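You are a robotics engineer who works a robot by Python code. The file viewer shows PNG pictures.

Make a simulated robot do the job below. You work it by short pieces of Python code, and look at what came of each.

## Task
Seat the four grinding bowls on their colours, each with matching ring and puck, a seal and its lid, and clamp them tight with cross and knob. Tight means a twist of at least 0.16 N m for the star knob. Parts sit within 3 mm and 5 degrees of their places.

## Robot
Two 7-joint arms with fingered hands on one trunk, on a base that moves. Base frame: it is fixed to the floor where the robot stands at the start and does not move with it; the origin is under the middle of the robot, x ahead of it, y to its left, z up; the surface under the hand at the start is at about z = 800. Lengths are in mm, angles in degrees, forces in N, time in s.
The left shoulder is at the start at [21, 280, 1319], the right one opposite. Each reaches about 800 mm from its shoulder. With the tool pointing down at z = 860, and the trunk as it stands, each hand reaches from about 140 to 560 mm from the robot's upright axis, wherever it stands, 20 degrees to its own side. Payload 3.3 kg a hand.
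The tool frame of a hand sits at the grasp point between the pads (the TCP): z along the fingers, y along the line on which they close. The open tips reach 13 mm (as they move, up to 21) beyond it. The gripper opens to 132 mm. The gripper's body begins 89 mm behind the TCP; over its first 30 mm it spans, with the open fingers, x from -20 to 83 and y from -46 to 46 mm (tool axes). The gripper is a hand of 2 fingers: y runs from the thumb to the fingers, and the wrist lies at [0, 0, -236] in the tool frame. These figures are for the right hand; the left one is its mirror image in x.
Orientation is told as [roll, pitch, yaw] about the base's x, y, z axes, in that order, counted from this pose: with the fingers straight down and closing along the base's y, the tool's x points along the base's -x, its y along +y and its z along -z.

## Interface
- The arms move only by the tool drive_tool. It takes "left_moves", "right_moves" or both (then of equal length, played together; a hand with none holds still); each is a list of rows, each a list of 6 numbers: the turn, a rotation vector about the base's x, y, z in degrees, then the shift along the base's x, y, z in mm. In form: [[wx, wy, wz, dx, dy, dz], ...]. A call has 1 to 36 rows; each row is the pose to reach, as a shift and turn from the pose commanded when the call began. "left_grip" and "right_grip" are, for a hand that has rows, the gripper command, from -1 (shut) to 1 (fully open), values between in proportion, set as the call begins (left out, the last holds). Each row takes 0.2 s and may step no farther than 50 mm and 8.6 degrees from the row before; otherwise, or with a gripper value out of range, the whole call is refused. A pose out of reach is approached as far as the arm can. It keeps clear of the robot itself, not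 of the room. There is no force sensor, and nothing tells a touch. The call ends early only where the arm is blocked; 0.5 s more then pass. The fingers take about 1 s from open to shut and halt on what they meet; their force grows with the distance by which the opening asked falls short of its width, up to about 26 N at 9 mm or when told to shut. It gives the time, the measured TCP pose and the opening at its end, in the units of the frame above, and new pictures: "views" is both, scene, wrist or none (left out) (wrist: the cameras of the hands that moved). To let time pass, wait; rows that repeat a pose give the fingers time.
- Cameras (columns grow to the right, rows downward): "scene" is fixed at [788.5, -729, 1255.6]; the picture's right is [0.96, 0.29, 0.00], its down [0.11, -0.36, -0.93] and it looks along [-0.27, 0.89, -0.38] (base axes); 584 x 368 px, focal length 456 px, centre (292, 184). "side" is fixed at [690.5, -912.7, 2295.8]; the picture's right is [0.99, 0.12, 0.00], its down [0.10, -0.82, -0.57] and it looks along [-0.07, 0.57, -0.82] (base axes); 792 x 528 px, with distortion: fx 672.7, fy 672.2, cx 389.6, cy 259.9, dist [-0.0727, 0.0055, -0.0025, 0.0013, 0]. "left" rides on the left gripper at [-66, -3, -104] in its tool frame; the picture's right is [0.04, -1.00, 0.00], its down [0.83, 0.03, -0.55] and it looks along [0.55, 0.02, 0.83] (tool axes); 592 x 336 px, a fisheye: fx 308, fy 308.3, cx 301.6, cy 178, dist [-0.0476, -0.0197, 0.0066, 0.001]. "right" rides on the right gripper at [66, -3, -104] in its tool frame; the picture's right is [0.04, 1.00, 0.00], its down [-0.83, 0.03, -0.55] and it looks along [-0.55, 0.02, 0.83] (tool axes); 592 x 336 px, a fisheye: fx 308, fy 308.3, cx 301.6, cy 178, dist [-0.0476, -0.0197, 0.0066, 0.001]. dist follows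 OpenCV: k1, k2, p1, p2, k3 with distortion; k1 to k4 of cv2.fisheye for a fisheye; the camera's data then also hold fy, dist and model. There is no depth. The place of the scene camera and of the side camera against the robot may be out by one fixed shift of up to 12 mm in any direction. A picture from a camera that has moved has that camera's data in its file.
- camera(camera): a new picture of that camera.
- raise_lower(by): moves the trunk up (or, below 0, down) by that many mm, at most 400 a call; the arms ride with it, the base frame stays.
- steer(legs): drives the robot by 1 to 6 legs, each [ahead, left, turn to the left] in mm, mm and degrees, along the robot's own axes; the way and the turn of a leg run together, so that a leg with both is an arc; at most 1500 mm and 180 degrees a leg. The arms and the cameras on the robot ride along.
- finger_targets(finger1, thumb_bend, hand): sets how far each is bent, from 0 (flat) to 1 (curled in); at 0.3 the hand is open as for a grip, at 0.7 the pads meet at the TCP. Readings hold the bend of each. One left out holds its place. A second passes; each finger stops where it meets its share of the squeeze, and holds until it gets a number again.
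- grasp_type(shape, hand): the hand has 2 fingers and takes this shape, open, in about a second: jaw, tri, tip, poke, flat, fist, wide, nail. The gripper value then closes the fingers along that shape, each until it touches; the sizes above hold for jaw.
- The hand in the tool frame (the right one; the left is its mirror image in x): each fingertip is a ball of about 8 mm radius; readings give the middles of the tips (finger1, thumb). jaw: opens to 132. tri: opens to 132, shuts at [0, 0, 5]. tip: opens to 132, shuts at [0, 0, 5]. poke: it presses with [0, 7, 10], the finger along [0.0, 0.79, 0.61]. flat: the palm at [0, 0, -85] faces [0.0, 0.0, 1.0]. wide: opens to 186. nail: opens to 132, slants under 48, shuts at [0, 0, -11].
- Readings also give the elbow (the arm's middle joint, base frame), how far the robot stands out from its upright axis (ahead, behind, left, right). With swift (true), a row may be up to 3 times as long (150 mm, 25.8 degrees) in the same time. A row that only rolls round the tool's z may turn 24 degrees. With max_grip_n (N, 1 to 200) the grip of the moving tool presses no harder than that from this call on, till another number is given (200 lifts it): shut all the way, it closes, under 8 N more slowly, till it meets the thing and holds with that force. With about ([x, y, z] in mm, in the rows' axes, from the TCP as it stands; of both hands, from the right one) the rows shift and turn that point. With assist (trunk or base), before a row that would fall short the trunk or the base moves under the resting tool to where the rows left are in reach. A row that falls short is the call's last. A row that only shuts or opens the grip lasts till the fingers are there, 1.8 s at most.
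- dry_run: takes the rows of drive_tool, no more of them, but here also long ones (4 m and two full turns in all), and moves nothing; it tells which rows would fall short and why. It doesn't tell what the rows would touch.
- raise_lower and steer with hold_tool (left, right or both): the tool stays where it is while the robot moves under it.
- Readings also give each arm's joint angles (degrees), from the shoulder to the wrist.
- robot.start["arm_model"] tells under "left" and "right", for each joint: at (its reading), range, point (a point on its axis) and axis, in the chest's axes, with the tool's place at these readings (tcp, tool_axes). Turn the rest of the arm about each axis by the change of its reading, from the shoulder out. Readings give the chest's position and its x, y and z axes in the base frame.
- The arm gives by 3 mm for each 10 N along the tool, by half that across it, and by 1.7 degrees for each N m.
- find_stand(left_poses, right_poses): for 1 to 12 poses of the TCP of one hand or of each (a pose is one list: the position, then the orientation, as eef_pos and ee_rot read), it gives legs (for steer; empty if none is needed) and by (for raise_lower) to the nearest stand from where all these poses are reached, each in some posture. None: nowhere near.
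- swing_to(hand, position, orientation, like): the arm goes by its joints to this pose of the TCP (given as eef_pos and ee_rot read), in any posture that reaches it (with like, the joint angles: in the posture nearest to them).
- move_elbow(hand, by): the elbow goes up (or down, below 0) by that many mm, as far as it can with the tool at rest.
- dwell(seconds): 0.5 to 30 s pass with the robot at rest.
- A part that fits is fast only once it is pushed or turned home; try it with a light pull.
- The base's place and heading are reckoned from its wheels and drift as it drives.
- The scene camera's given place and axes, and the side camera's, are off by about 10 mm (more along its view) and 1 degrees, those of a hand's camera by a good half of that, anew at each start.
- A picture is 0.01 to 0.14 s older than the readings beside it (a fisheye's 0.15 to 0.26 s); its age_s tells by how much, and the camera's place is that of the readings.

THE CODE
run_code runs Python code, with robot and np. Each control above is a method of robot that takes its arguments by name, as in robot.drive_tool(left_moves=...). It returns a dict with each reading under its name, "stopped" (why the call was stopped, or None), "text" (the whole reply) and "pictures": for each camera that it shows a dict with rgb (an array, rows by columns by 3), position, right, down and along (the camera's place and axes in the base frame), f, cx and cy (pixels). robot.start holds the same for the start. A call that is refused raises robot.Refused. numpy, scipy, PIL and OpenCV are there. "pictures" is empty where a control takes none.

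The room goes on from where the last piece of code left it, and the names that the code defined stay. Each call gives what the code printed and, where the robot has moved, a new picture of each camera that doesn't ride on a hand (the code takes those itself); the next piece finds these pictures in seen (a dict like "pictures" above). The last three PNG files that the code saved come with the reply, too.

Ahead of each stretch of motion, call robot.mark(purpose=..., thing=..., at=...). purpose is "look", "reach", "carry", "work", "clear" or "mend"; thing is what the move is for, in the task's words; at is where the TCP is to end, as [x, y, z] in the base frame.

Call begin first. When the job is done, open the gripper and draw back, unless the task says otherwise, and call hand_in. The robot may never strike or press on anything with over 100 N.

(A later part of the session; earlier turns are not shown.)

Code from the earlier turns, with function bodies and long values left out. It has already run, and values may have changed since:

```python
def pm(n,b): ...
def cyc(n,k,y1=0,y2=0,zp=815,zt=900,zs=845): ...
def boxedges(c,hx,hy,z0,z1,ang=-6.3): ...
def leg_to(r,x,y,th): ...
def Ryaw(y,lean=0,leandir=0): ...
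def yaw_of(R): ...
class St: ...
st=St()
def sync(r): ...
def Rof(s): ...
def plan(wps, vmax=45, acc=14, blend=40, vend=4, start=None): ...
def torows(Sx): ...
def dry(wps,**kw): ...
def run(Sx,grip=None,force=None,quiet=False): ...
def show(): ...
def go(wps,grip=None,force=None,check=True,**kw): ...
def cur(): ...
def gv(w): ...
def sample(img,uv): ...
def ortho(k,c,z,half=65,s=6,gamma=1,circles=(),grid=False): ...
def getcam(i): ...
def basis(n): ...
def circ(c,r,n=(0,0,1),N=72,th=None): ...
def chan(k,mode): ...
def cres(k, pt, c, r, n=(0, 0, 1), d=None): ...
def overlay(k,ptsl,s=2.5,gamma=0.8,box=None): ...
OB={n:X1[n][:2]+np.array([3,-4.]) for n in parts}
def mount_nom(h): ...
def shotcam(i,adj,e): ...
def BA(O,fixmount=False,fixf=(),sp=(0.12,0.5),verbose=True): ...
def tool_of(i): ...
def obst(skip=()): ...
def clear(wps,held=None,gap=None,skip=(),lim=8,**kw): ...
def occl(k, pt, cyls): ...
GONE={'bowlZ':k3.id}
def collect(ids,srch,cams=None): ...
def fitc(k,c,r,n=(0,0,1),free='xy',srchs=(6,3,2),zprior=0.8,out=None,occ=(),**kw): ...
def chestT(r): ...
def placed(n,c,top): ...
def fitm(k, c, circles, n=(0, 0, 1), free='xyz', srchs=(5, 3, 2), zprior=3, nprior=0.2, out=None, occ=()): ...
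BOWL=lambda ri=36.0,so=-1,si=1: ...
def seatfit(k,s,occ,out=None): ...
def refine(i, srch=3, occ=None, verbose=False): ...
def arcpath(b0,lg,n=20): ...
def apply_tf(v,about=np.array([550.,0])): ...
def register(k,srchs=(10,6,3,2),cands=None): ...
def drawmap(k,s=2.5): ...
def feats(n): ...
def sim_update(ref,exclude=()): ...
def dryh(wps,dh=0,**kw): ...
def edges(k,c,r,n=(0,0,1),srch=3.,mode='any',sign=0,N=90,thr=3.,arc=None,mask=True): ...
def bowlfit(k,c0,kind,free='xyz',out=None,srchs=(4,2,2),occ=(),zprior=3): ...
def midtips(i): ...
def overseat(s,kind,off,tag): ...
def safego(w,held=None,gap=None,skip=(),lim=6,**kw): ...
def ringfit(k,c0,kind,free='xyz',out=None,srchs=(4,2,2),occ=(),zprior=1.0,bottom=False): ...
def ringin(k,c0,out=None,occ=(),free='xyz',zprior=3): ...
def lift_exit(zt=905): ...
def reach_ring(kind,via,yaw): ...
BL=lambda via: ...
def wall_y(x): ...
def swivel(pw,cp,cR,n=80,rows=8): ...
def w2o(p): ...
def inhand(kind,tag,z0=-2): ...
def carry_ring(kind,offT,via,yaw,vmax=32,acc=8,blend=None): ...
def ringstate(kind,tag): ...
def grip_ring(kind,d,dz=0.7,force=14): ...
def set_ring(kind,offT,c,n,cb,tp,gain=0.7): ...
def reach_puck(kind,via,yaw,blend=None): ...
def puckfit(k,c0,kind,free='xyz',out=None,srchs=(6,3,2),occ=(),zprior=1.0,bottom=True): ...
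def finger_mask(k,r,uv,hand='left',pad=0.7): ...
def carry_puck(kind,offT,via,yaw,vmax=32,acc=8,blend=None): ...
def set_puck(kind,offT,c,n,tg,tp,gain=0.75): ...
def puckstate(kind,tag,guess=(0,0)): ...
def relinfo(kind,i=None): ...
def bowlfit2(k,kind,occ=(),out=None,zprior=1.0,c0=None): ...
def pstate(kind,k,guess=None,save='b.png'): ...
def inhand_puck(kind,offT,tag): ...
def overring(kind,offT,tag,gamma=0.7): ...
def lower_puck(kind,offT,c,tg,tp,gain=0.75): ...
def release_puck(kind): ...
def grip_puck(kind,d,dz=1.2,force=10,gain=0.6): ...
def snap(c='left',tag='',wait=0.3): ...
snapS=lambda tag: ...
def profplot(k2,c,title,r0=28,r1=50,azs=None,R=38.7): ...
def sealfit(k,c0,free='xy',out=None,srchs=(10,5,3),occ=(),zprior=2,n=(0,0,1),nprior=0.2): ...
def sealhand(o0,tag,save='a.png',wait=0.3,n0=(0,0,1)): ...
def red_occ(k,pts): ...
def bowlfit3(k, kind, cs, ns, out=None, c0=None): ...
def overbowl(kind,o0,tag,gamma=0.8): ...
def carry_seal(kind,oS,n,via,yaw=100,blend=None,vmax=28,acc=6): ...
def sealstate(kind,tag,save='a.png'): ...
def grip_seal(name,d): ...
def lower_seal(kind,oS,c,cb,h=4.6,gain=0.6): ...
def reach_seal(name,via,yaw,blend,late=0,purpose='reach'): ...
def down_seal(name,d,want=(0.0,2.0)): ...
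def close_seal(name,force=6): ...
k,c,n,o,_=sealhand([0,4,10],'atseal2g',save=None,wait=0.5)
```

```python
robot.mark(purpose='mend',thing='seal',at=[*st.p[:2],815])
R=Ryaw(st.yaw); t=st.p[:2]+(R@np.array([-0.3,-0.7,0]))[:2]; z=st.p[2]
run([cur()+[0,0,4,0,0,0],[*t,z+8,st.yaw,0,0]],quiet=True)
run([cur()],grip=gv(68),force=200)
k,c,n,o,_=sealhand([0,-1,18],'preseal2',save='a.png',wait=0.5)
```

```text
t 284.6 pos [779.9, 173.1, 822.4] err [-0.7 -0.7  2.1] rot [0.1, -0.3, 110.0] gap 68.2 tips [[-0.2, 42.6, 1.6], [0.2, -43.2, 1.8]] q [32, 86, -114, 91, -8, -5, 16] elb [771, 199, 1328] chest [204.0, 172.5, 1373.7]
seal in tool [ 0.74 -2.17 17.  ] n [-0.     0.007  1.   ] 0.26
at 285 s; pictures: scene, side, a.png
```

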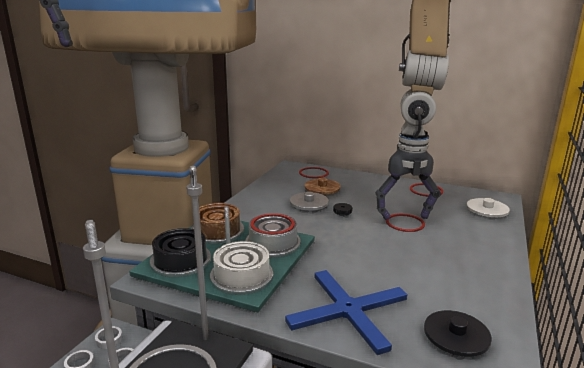

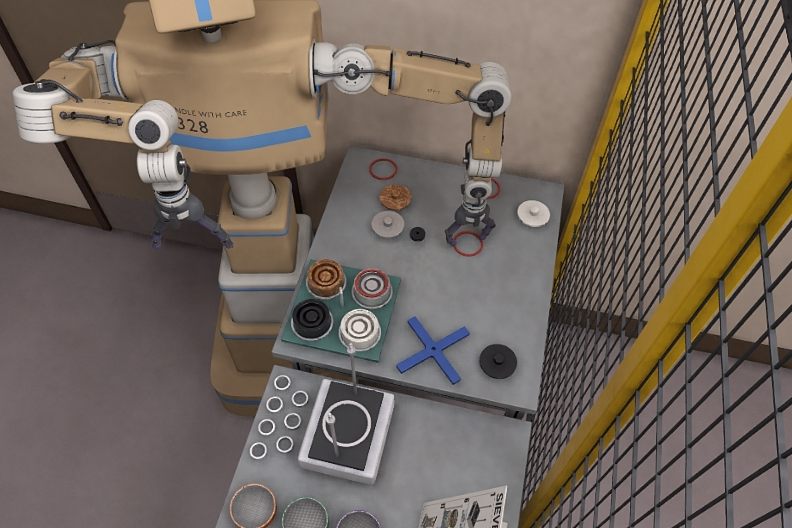

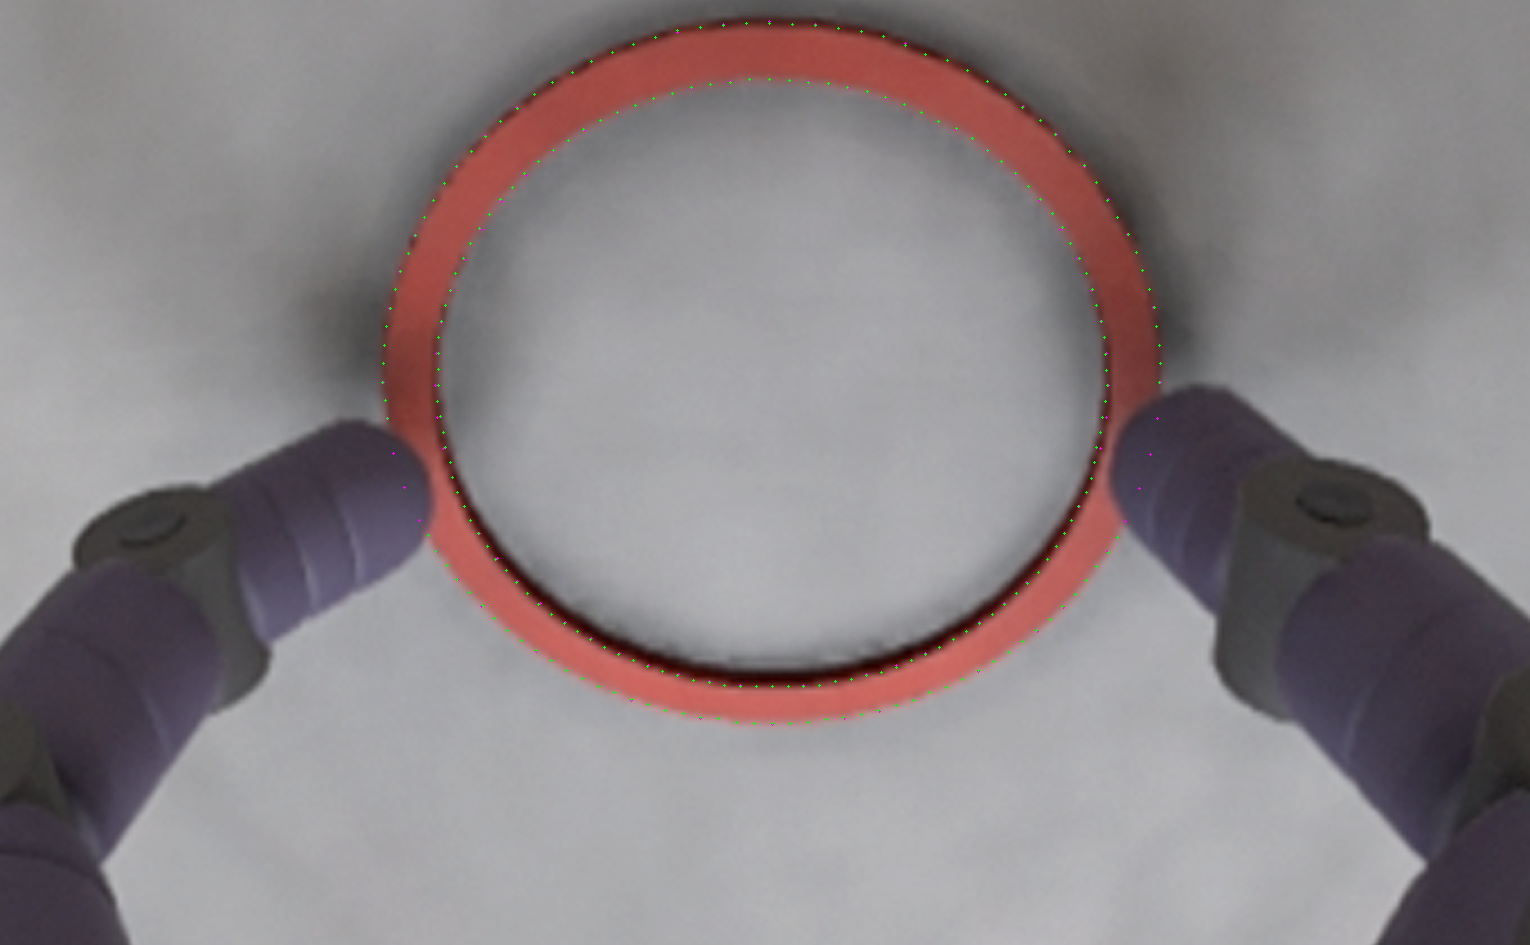

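```python
z=st.p[2]; t=st.p[:2]+(Ryaw(st.yaw)@np.array([0.4,0,0]))[:2]
run([[*t,z-f,st.yaw,0,0] for f in (3.5,7,8.7,9.4)])
k,c,n,o,_=sealhand([0,-2,9],'landseal2',save='a.png',wait=0.4)
def close_seal(name,force=5):
    run([cur()],grip=-1,force=force)
    k,c,n,o,_=sealhand([0,-2,9],'grip'+name,save='b.png',wait=0.5)
    if not 60<st.r['left_finger_gap']<80: print('not lifted'); return None
    robot.mark(purpose='carry',thing='seal',at=[*st.p[:2],826])
    run([cur()+[0,0,z_,0,0,0] for z_ in (1.2,2.8,5.5,9,13)])
    k,c,n,o,_=sealhand([0,-2,12],'lift'+name,save=None)
    k,c,n,o,_=sealhand(o,'lift2'+name,save='c.png',wait=1.0)
    if o[2]<14: GONE[name]=k.id; del OB[name]
    return n,o
if o[2]<9.9: res=close_seal('seal2')
```

```text
t 285.5 pos [781.1, 174.1, 813.0] err [0.4 0.6 2.1] rot [0.1, -0.3, 110.0] gap 67.5 tips [[-0.2, 42.6, 1.6], [0.1, -42.3, 2.0]] q [31, 84, -114, 89, -7, -4, 17] elb [766, 199, 1319] chest [203.7, 172.4, 1373.7]
seal in tool [-0.02 -2.47  9.99] n [0.001 0.006 1.   ] 0.31
at 286 s; pictures: scene, side, a.png
```

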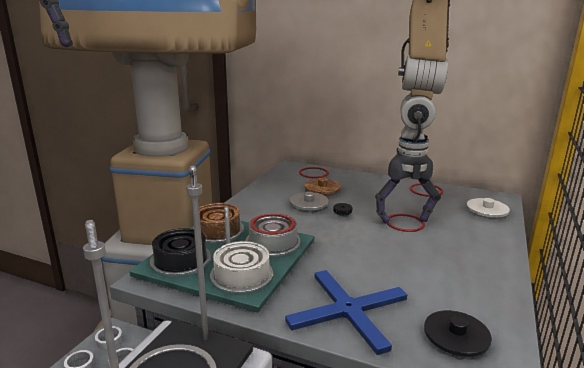

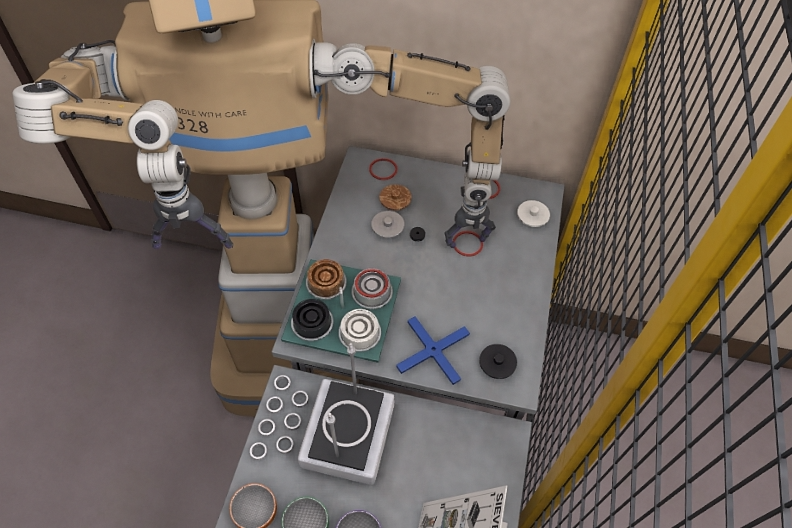

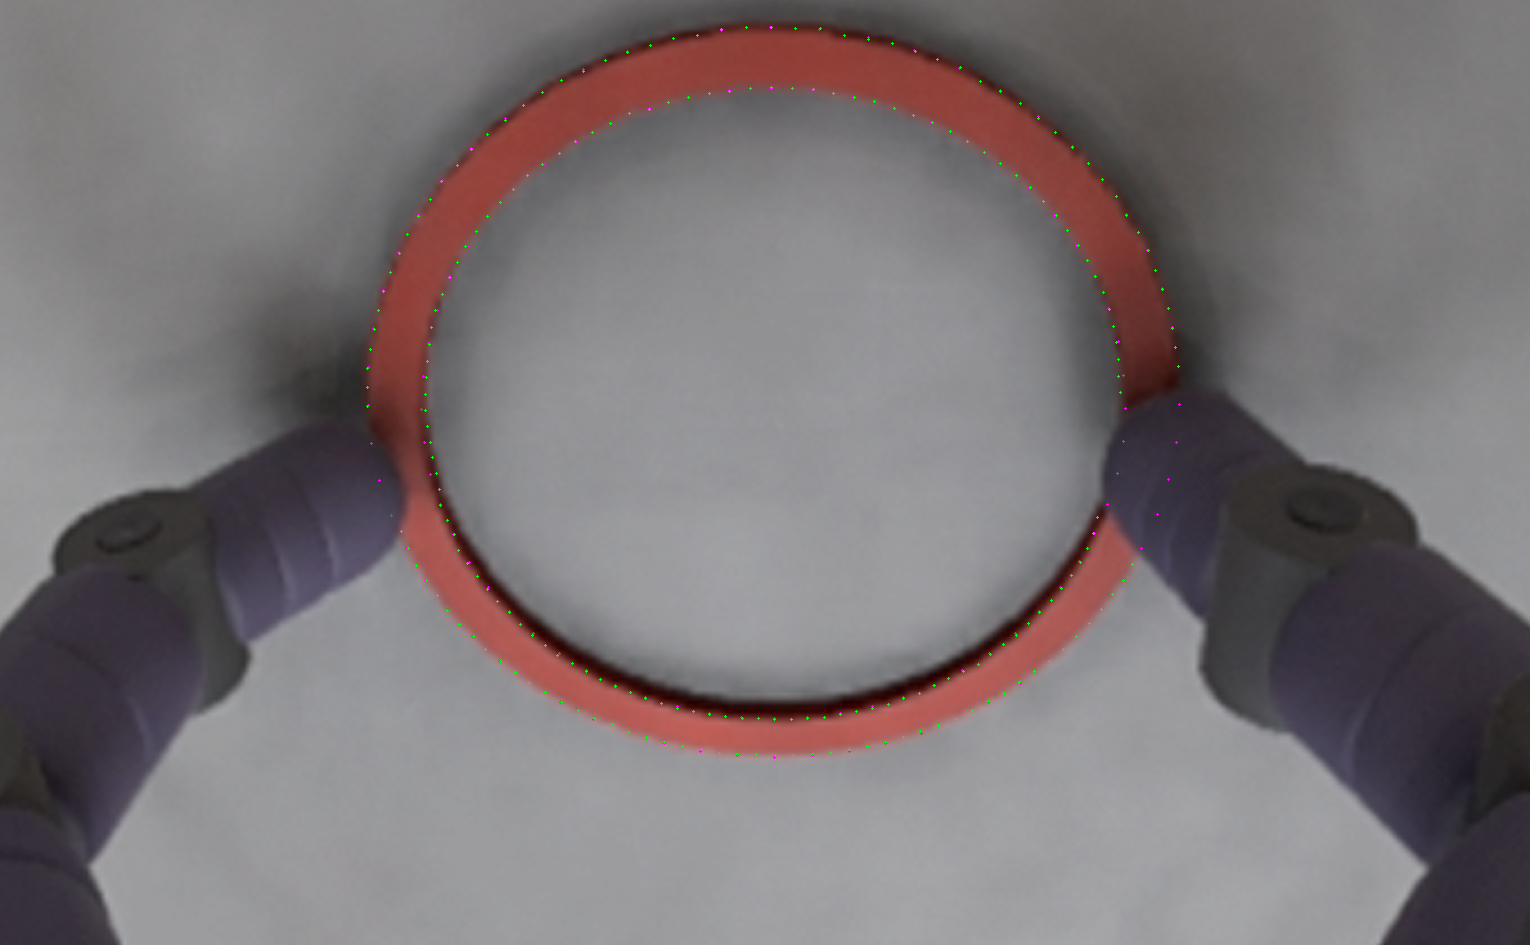

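```python
R=Ryaw(st.yaw); t=st.p[:2]+(R@np.array([0,-3.0,0]))[:2]; z=st.p[2]
run([cur()+[0,0,4,0,0,0],[*((t+st.p[:2])/2),z+7.5,st.yaw,0,0]],quiet=True)
run([[*t,z+8.5,st.yaw,0,0]]*2,grip=gv(80))
k,c,n,o,_=sealhand([0,0.5,16],'preseal2b',save='a.png',wait=0.8)
```

```text
t 287.2 pos [783.9, 172.7, 819.4] err [ 0.4 -1.8  0. ] rot [0.1, -0.3, 110.0] gap 79.2 tips [[0.4, 47.6, 4.8], [0.6, -48.0, 5.1]] q [32, 86, -114, 90, -8, -4, 16] elb [768, 198, 1326] chest [204.0, 172.5, 1373.7]
seal in tool [-0.7   1.55 14.91] n [0.001 0.007 1.   ] 0.25
at 287 s; pictures: scene, side, a.png
```

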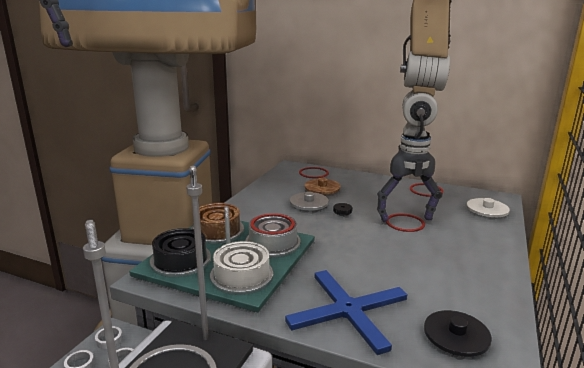

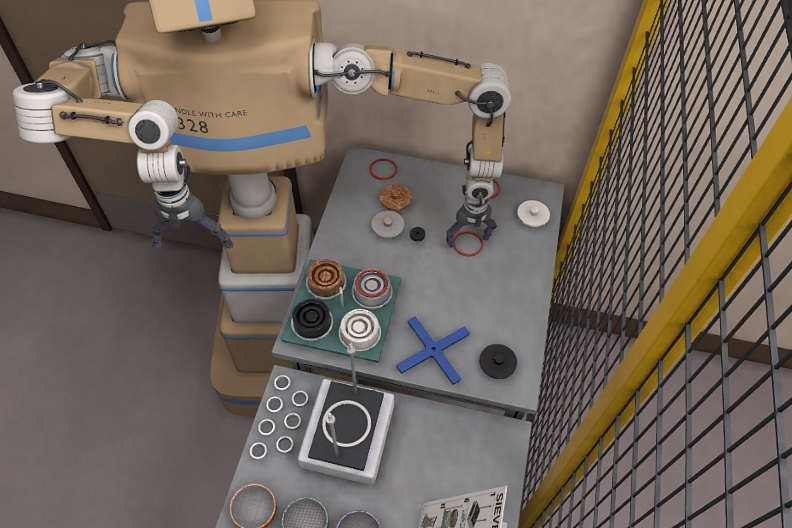

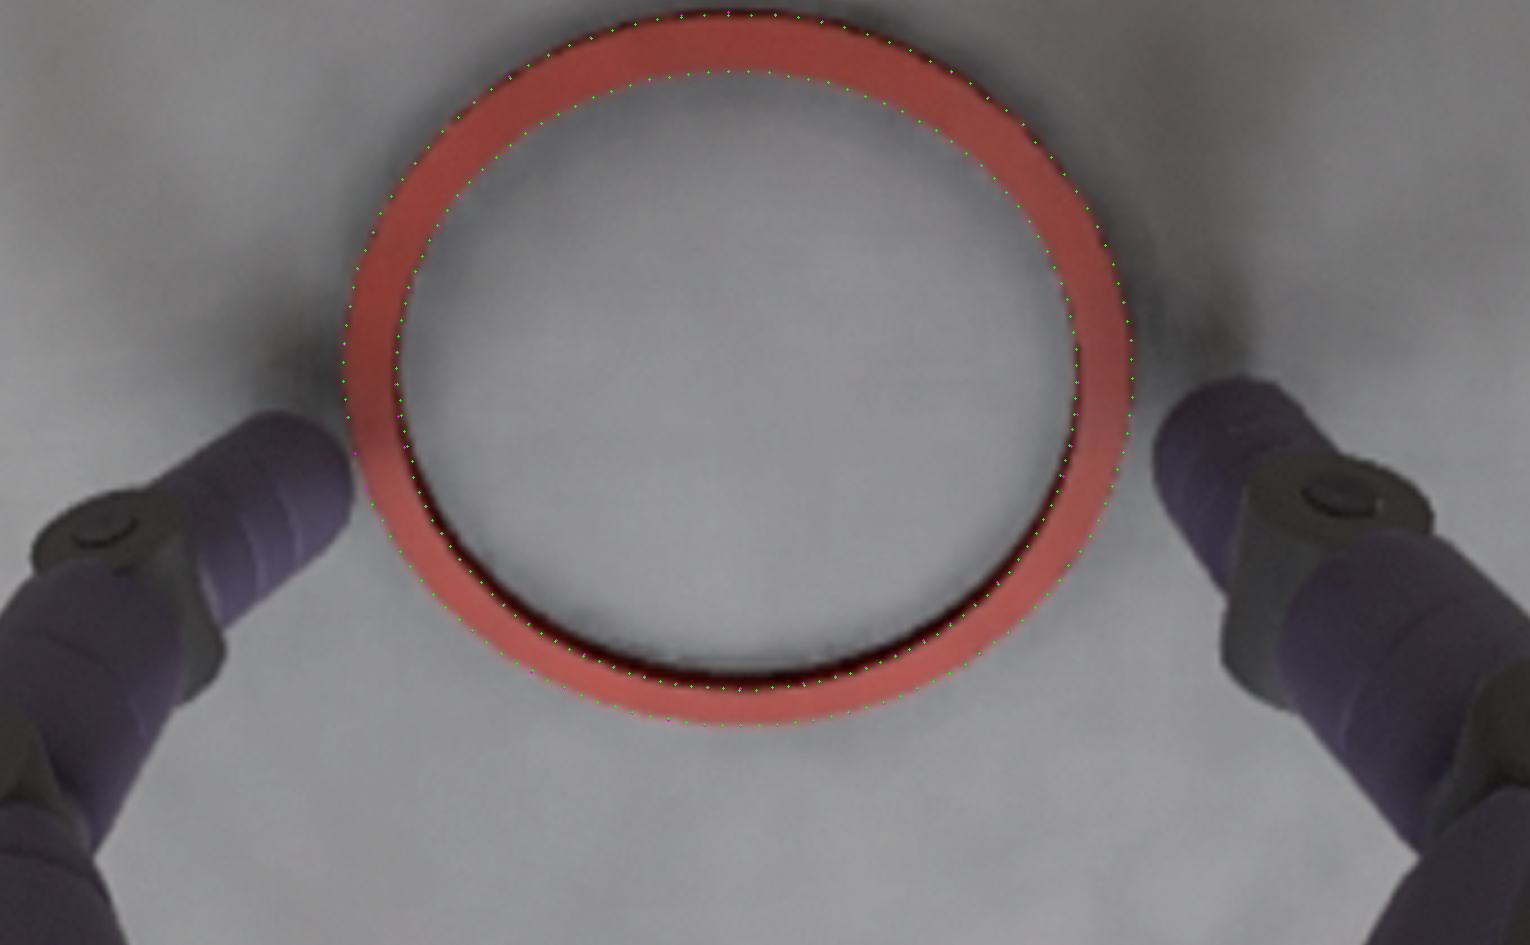

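```python
t=st.p[:2]+(Ryaw(st.yaw)@np.array([-0.3,0.3,0]))[:2]
run([[*t,z_,st.yaw,0,0] for z_ in (816.3,813.8,812.7,812.4)])
k,c,n,o,_=sealhand([0,1,10],'landseal2b',save='a.png',wait=0.5)
if o[2]>10.6:
    run([cur()+[0,0,-0.8*(o[2]-10.0),0,0,0]]); k,c,n,o,_=sealhand([0,1,10],'landseal2c',save='a.png',wait=0.5)
if o[2]<10.6: res=close_seal('seal2')
```

```text
t 288.2 pos [783.3, 174.8, 815.0] err [0.2 0.1 2.6] rot [0.1, -0.3, 110.0] gap 79.1 tips [[0.4, 47.6, 4.8], [0.6, -48.0, 5.1]] q [31, 84, -114, 89, -7, -4, 17] elb [769, 200, 1320] chest [203.9, 172.5, 1373.7]
seal in tool [ 0.13  1.95 10.33] n [0.002 0.008 1.   ] 0.32
t 289.2 pos [783.3, 175.7, 815.0] err [0.2 1.  2.6] rot [0.1, -0.3, 110.0] gap 68.3 tips [[-0.1, 38.8, 4.2], [-0.3, -38.8, 0.7]] q [31, 84, -114, 89, -7, -3, 16] elb [768, 198, 1321] chest [203.7, 172.5, 1373.5]
seal in tool [ 0.42 -2.03 10.27] n [0.003 0.008 1.   ] 0.29
t 290.4 pos [782.8, 174.6, 826.2] err [-0.3 -0.1  0.8] rot [0.0, -0.3, 110.0] gap 68.3 tips [[-0.1, 38.8, 4.2], [-0.3, -38.8, 0.7]] q [32, 87, -113, 92, -9, -4, 16] elb [770, 205, 1334] chest [204.1, 172.5, 1373.5]
seal in tool [ 0.38 -1.37  9.45] n [-0.032  0.001  0.999] 0.28
seal in tool [ 0.38 -1.38  9.43] n [-0.03   0.001  1.   ] 0.29
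at 290 s; pictures: scene, side, a.png, b.png, c.png
```

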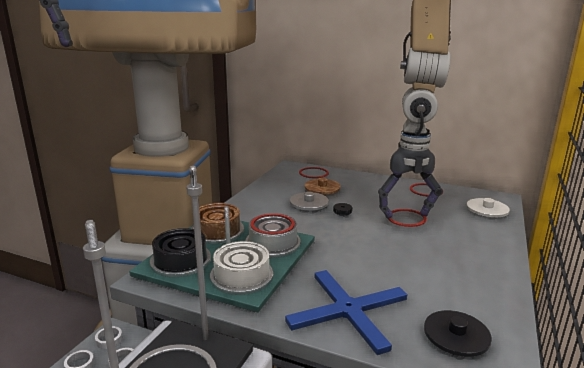

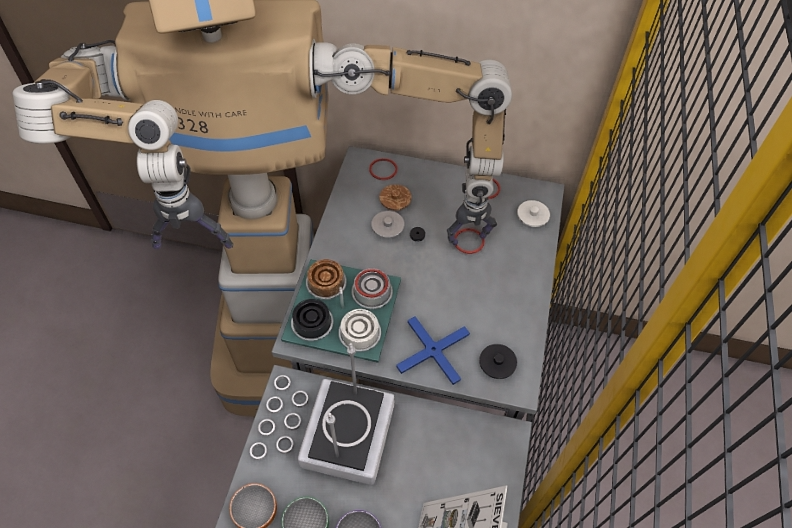

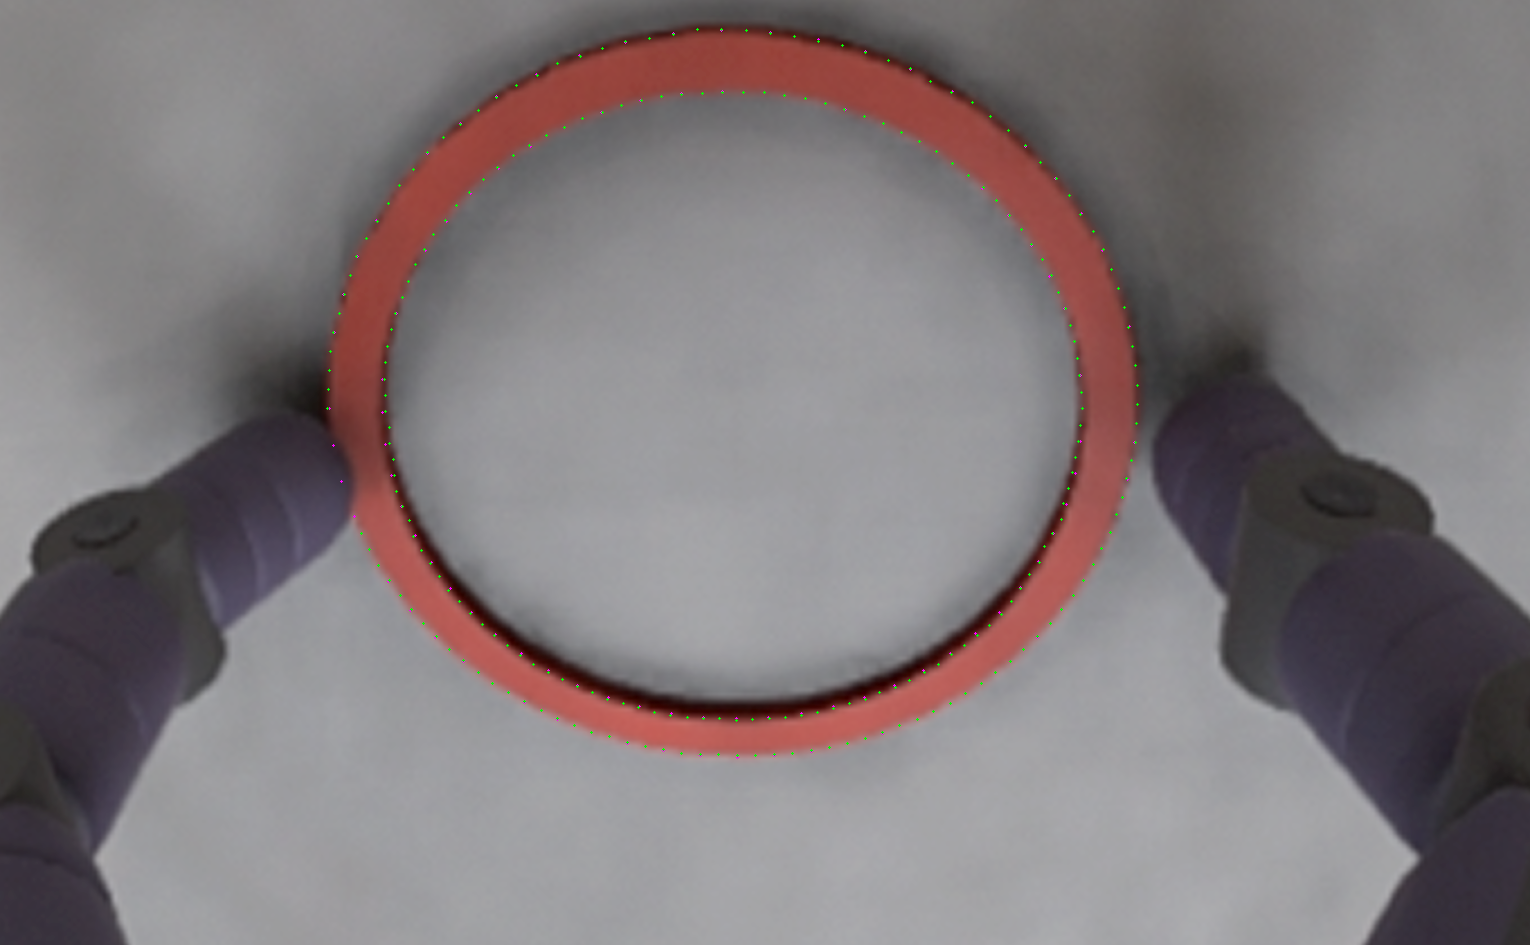

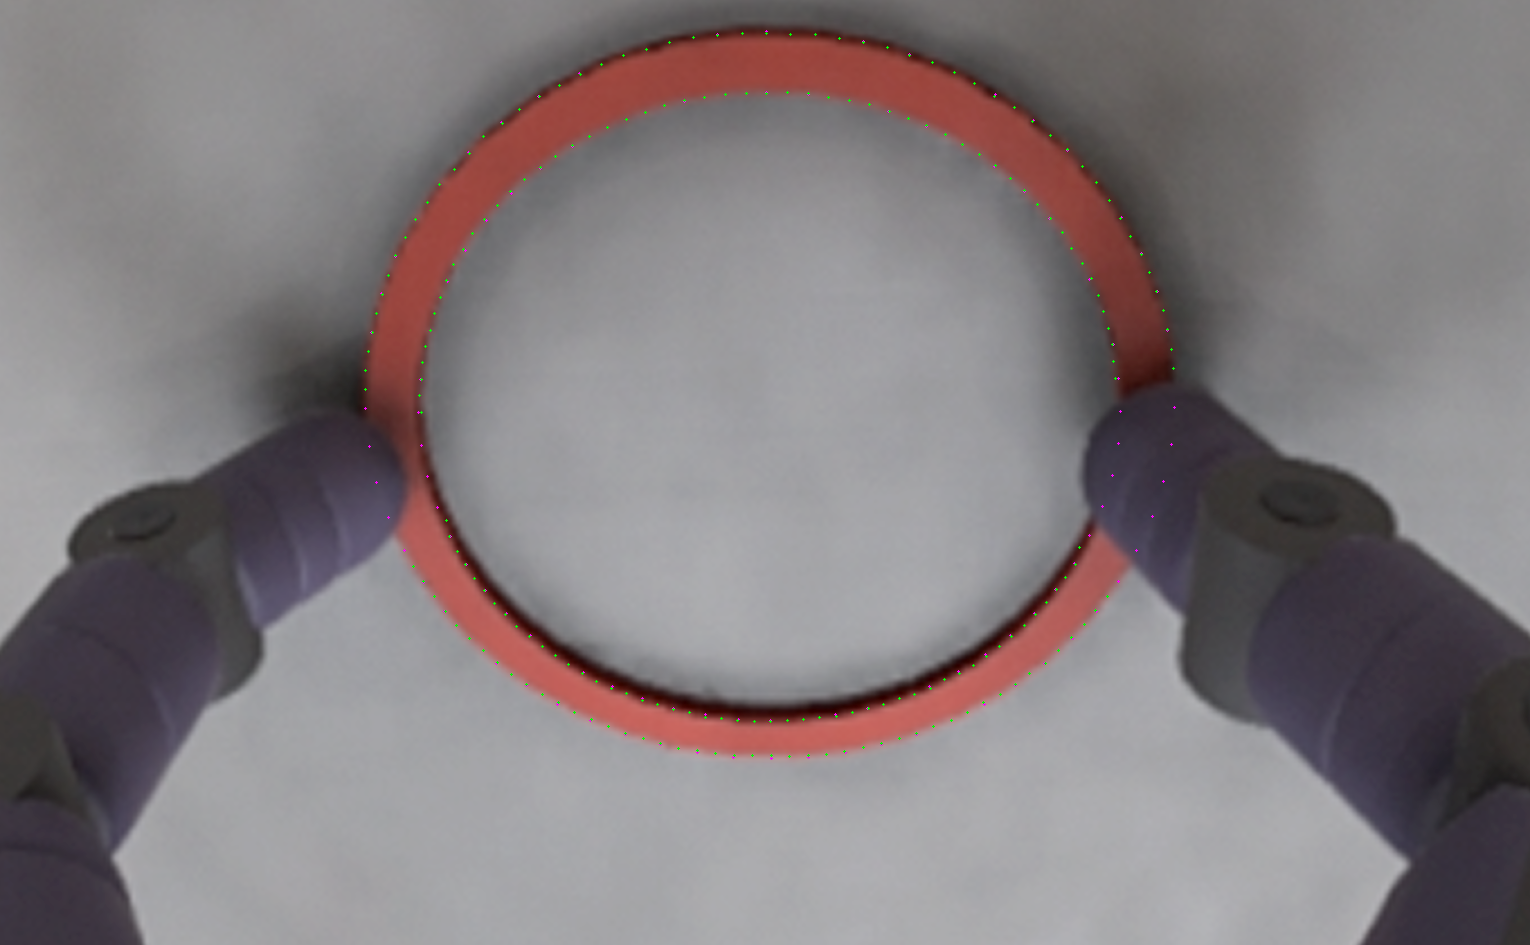

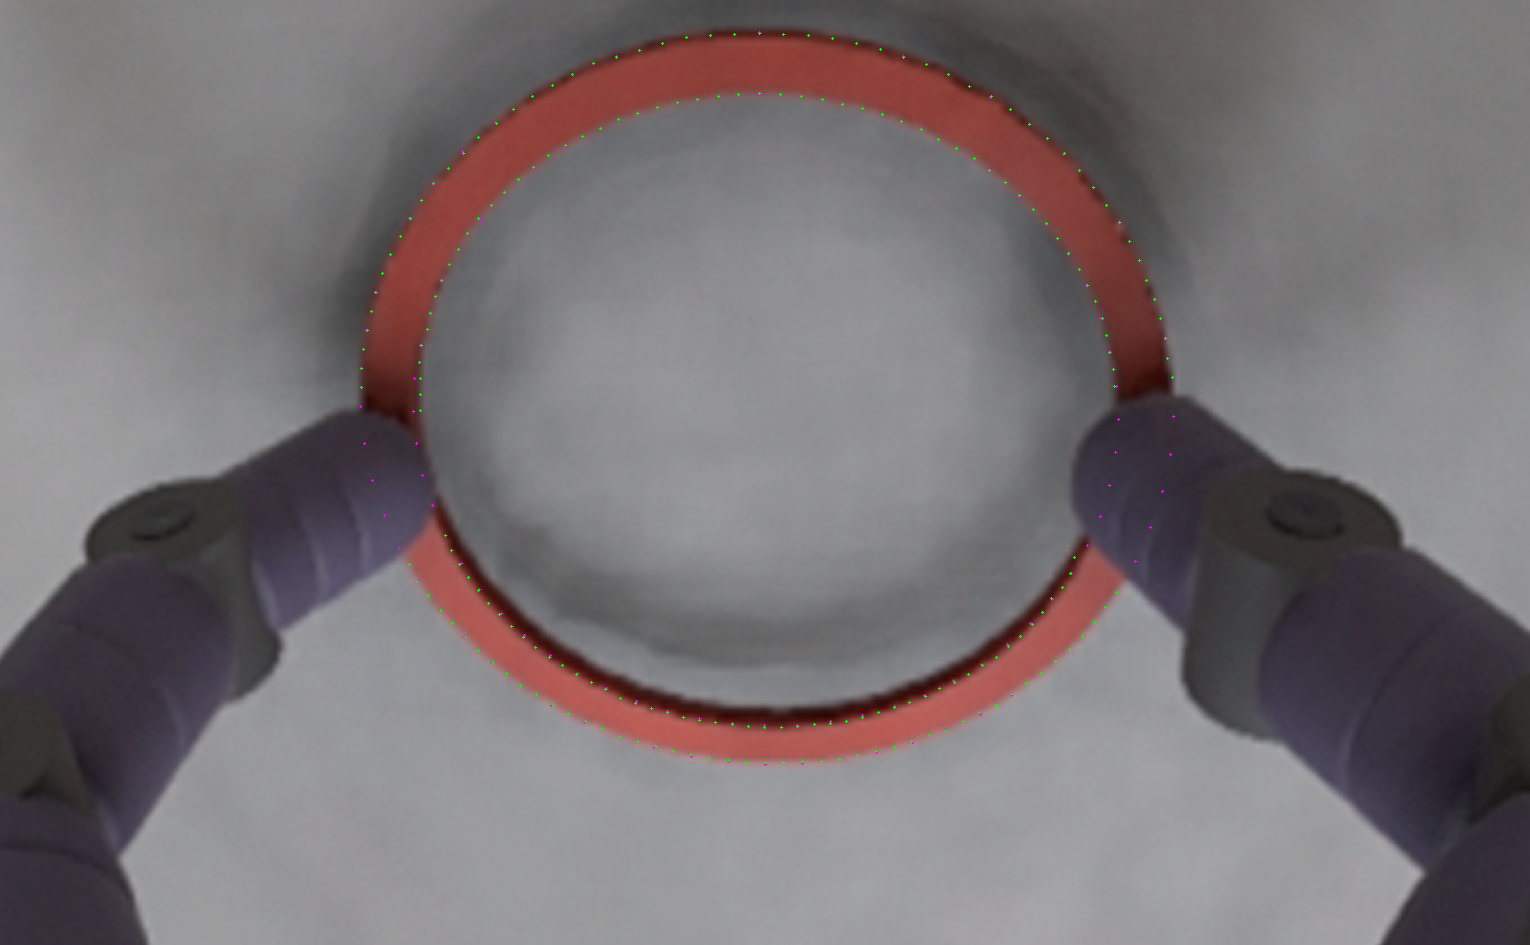

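```python
n,oS=res
k,c,n,oS,cb=carry_seal('Z',oS,n,[(765,145,880,108),(630,-60,888,100)],blend=[30,70,15],vmax=26,acc=5)
assert st.r['left_finger_gap']>60
k,c,n,oS,cb=lower_seal('Z',oS,c,cb,h=3.4)
```

```text
t 295.5 pos [521.0, -138.9, 880.2] err [ 1.1 -0.2  3.3] rot [1.7, -0.4, 100.1] gap 68.4 tips [[-0.1, 38.8, 4.2], [-0.3, -38.8, 0.7]] q [61, 39, -90, 89, -69, -21, 49] elb [666, -10, 1258] chest [202.9, 170.8, 1374.4]
seal in tool [ 0.3  -1.82 10.01] n [0.001 0.039 0.999] 0.35
bowl [ 521.7 -140.8  858.1] 105 0.39 bowl-seal [ -0.55  -0.36 -11.23] tp-bowl [-1.   0.3 21.3]
t 296.5 pos [520.4, -140.7, 871.3] err [ 0.8 -1.8  2.3] rot [1.7, -0.4, 100.0] gap 68.4 tips [[-0.1, 38.8, 4.2], [-0.3, -38.8, 0.7]] q [60, 39, -90, 87, -68, -21, 48] elb [666, -8, 1251] chest [202.8, 170.7, 1374.4]
seal in tool [ 0.26 -1.87  9.74] n [-0.005  0.03   1.   ] 0.39
bowl [ 521.7 -140.3  857.2] 119 0.34 bowl-seal [-0.86  0.61 -2.47] tp-bowl [-0.7 -0.7 12.3]
at 296 s; pictures: scene, side, a.png
```

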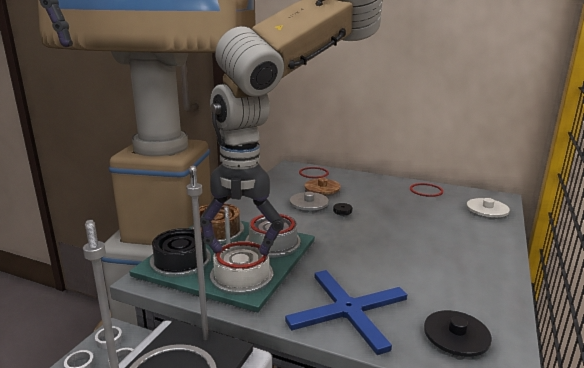

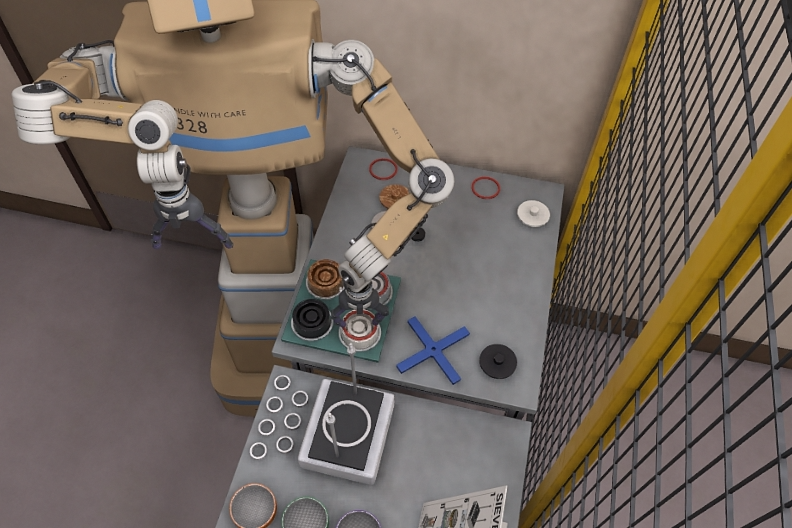

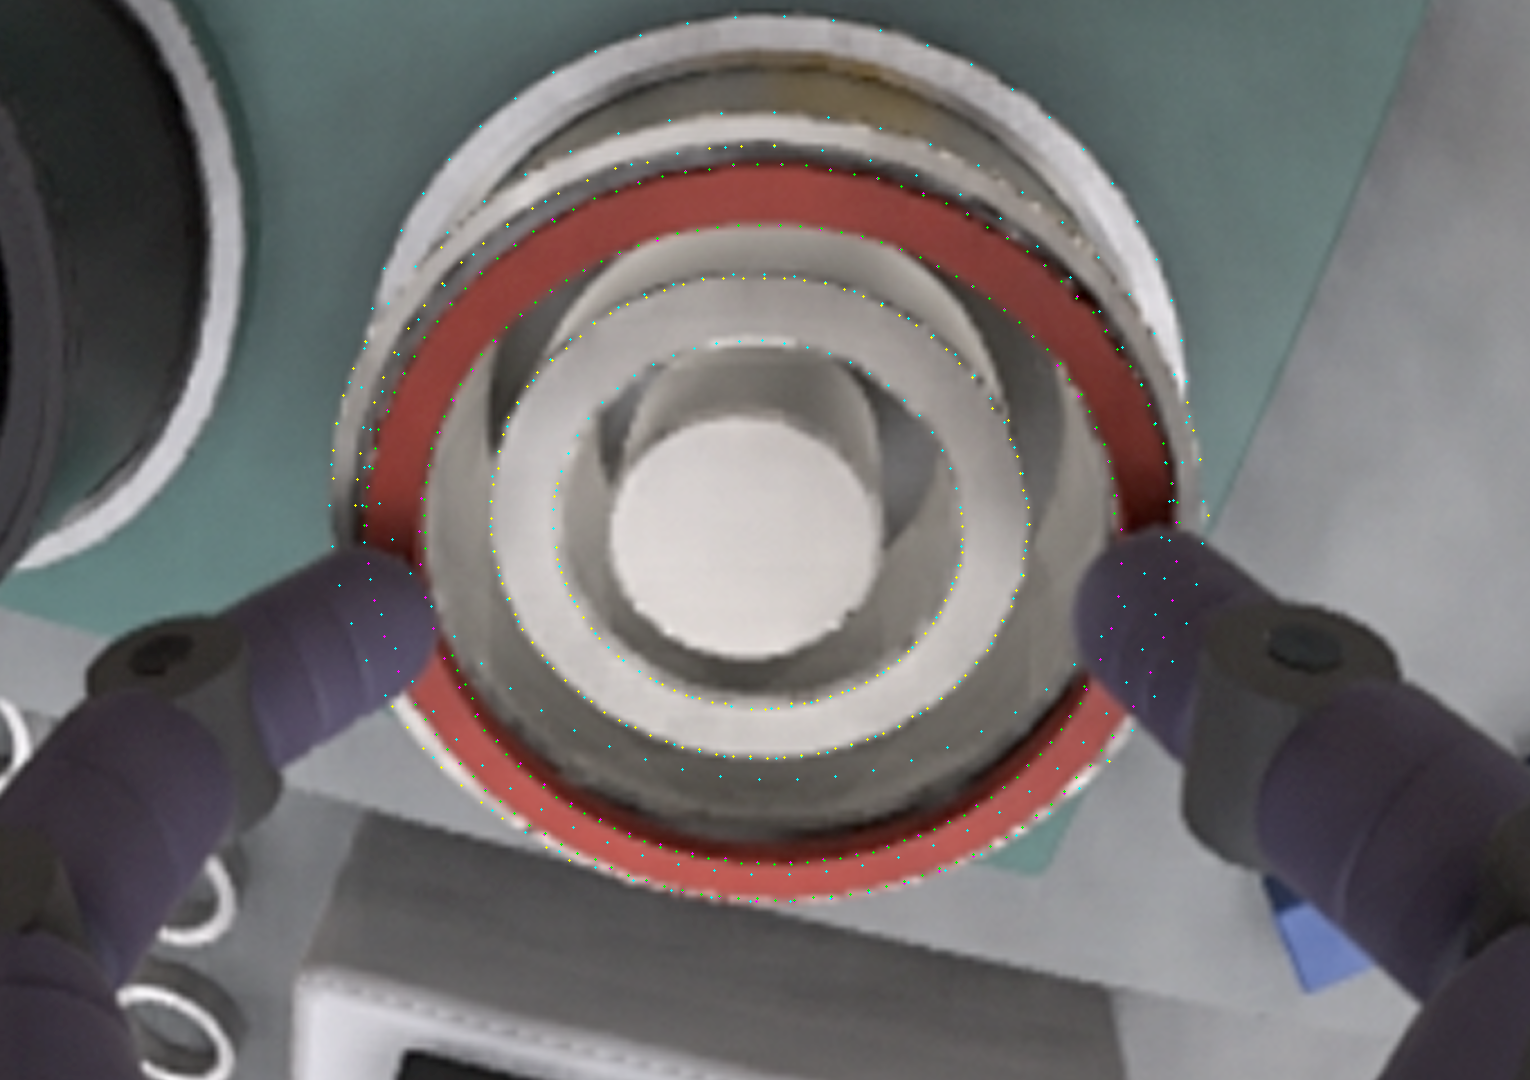

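```python
def finish_seal(kind,oS,c,cb,tol=0.55):
    for it in range(3):
        d=cb-c
        if np.linalg.norm(d[:2])<tol and d[2]>-4.0: break
        if it==2: print('not centred'); return None
        assert np.linalg.norm(d[:2])<3
        run([cur()+[*(0.85*d[:2]),np.clip(0.7*(d[2]+3.1),-2.5,0.4),0,0,0]])
        k,c,n,oS,cb=overbowl(kind,oS,'sealIn'+kind)
    robot.mark(purpose='clear',thing='seal',at=[*st.p[:2],897])
    run([cur()],grip=gv(80),force=200)
    return sealstate(kind,'sealRel'+kind,save='b.png')
r_=finish_seal('Z',oS,c,cb)
```

```text
t 297.2 pos [520.3, -138.2, 871.4] err [1.5 0.2 2. ] rot [1.7, -0.3, 100.0] gap 68.4 tips [[-0.1, 38.8, 4.2], [-0.3, -38.8, 0.7]] q [60, 39, -90, 88, -68, -21, 48] elb [666, -7, 1253] chest [202.7, 170.7, 1374.4]
seal in tool [ 0.24 -1.85  9.72] n [-0.005  0.03   1.   ] 0.37
bowl [ 521.2 -140.   859.1] 119 0.33 bowl-seal [ 0.17 -0.7  -3.26] tp-bowl [-1.7  0.6 13. ]
t 297.5 pos [520.3, -138.3, 871.5] err [1.3 0.7 2.2] rot [1.6, -0.4, 99.9] gap 68.4 tips [[-0.1, 38.8, 4.2], [-0.3, -38.8, 0.7]] q [60, 39, -90, 88, -68, -21, 48] elb [666, -7, 1253] chest [202.8, 170.6, 1374.4]
seal in tool [ 0.27 -1.77  9.77] n [-0.005  0.036  0.999] 0.38
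bowl [ 520.7 -140.1  858.7] 110 0.3 bowl-seal [-0.22 -0.78 -3.69] tp-bowl [-1.3  0.7 13.5]
not centred
at 298 s; pictures: scene, side, a.png
```

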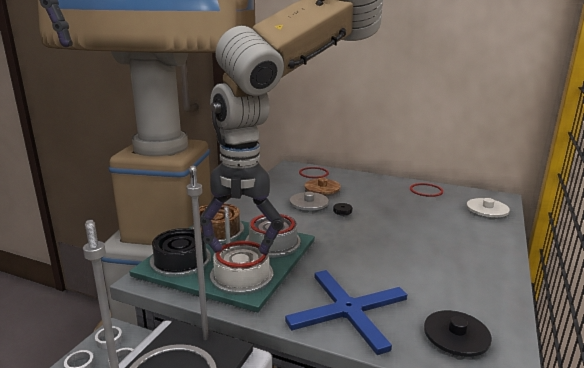

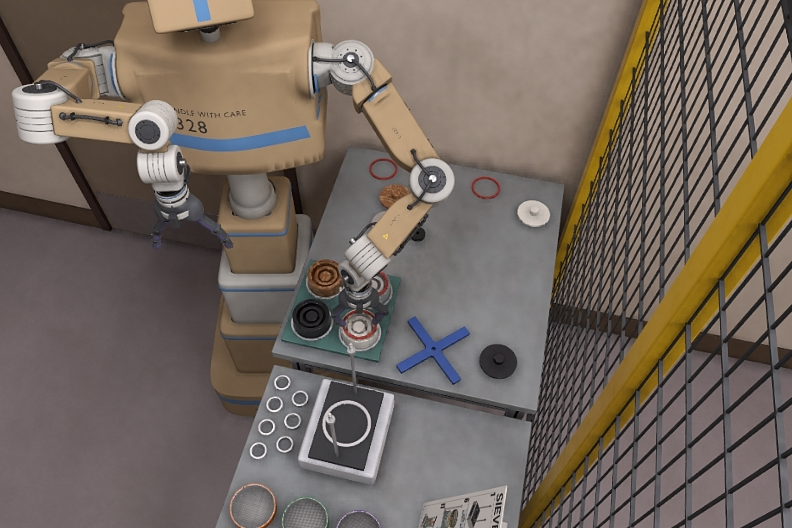

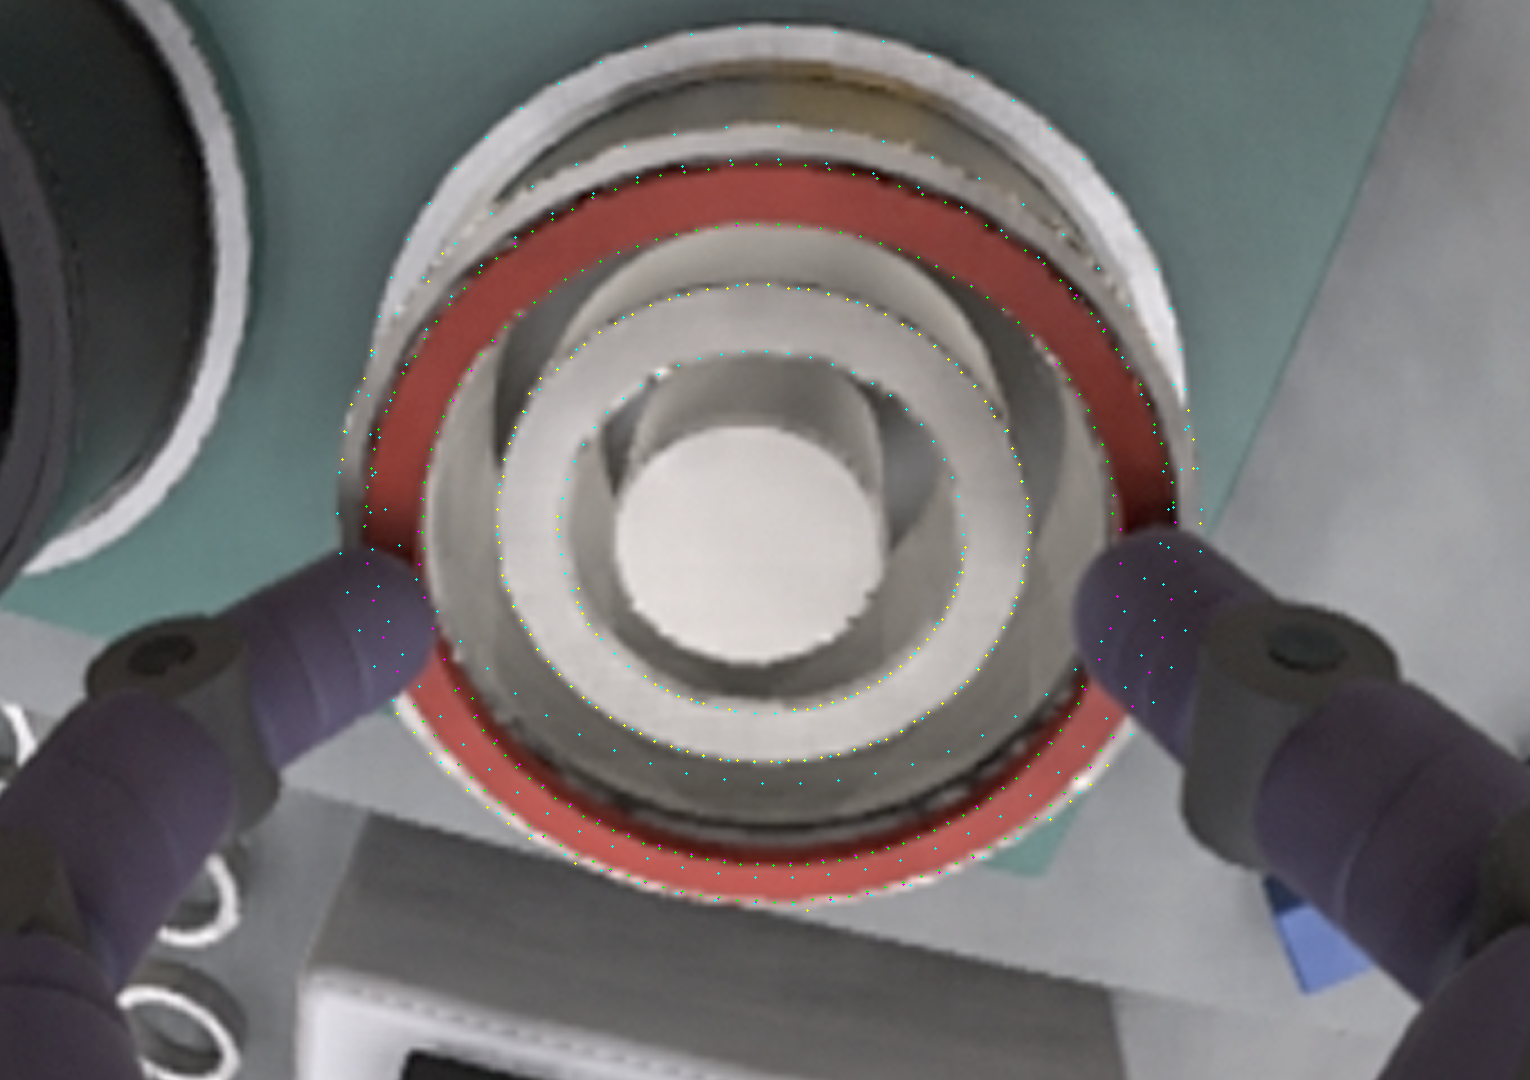

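```python
run([cur()+[-0.1,-0.55,-0.6,0,0,0]])
k,c,n,oS,cb=overbowl('Z',oS,'sealInZ')
r_=finish_seal('Z',oS,c,cb,tol=0.8)
```

```text
t 297.9 pos [520.8, -140.0, 871.2] err [ 1.9 -0.5  2.5] rot [1.6, -0.4, 100.0] gap 68.4 tips [[-0.1, 38.8, 4.2], [-0.3, -38.8, 0.7]] q [60, 39, -90, 87, -68, -21, 48] elb [664, -8, 1253] chest [202.8, 170.8, 1374.4]
seal in tool [ 0.25 -1.8   9.74] n [-0.007  0.032  0.999] 0.37
bowl [ 521.5 -141.1  857. ] 112 0.3 bowl-seal [-0.18 -0.73 -3.95] tp-bowl [-1.3  0.6 13.7]
t 299.3 pos [520.7, -140.0, 871.3] err [ 1.8 -0.5  2.6] rot [1.6, -0.4, 99.9] gap 76.9 tips [[-0.3, 46.3, 4.7], [-0.3, -48.5, 4.5]] q [60, 39, -90, 87, -68, -21, 48] elb [664, -8, 1253] chest [202.8, 170.8, 1374.4]
seal-bowl [ 0.7  -0.25  0.25] n [0.002 0.009 1.   ] 0.37 bowl [ 521.3 -139.6  858.1] 142 0.33
at 299 s; pictures: scene, side, a.png, b.png
```

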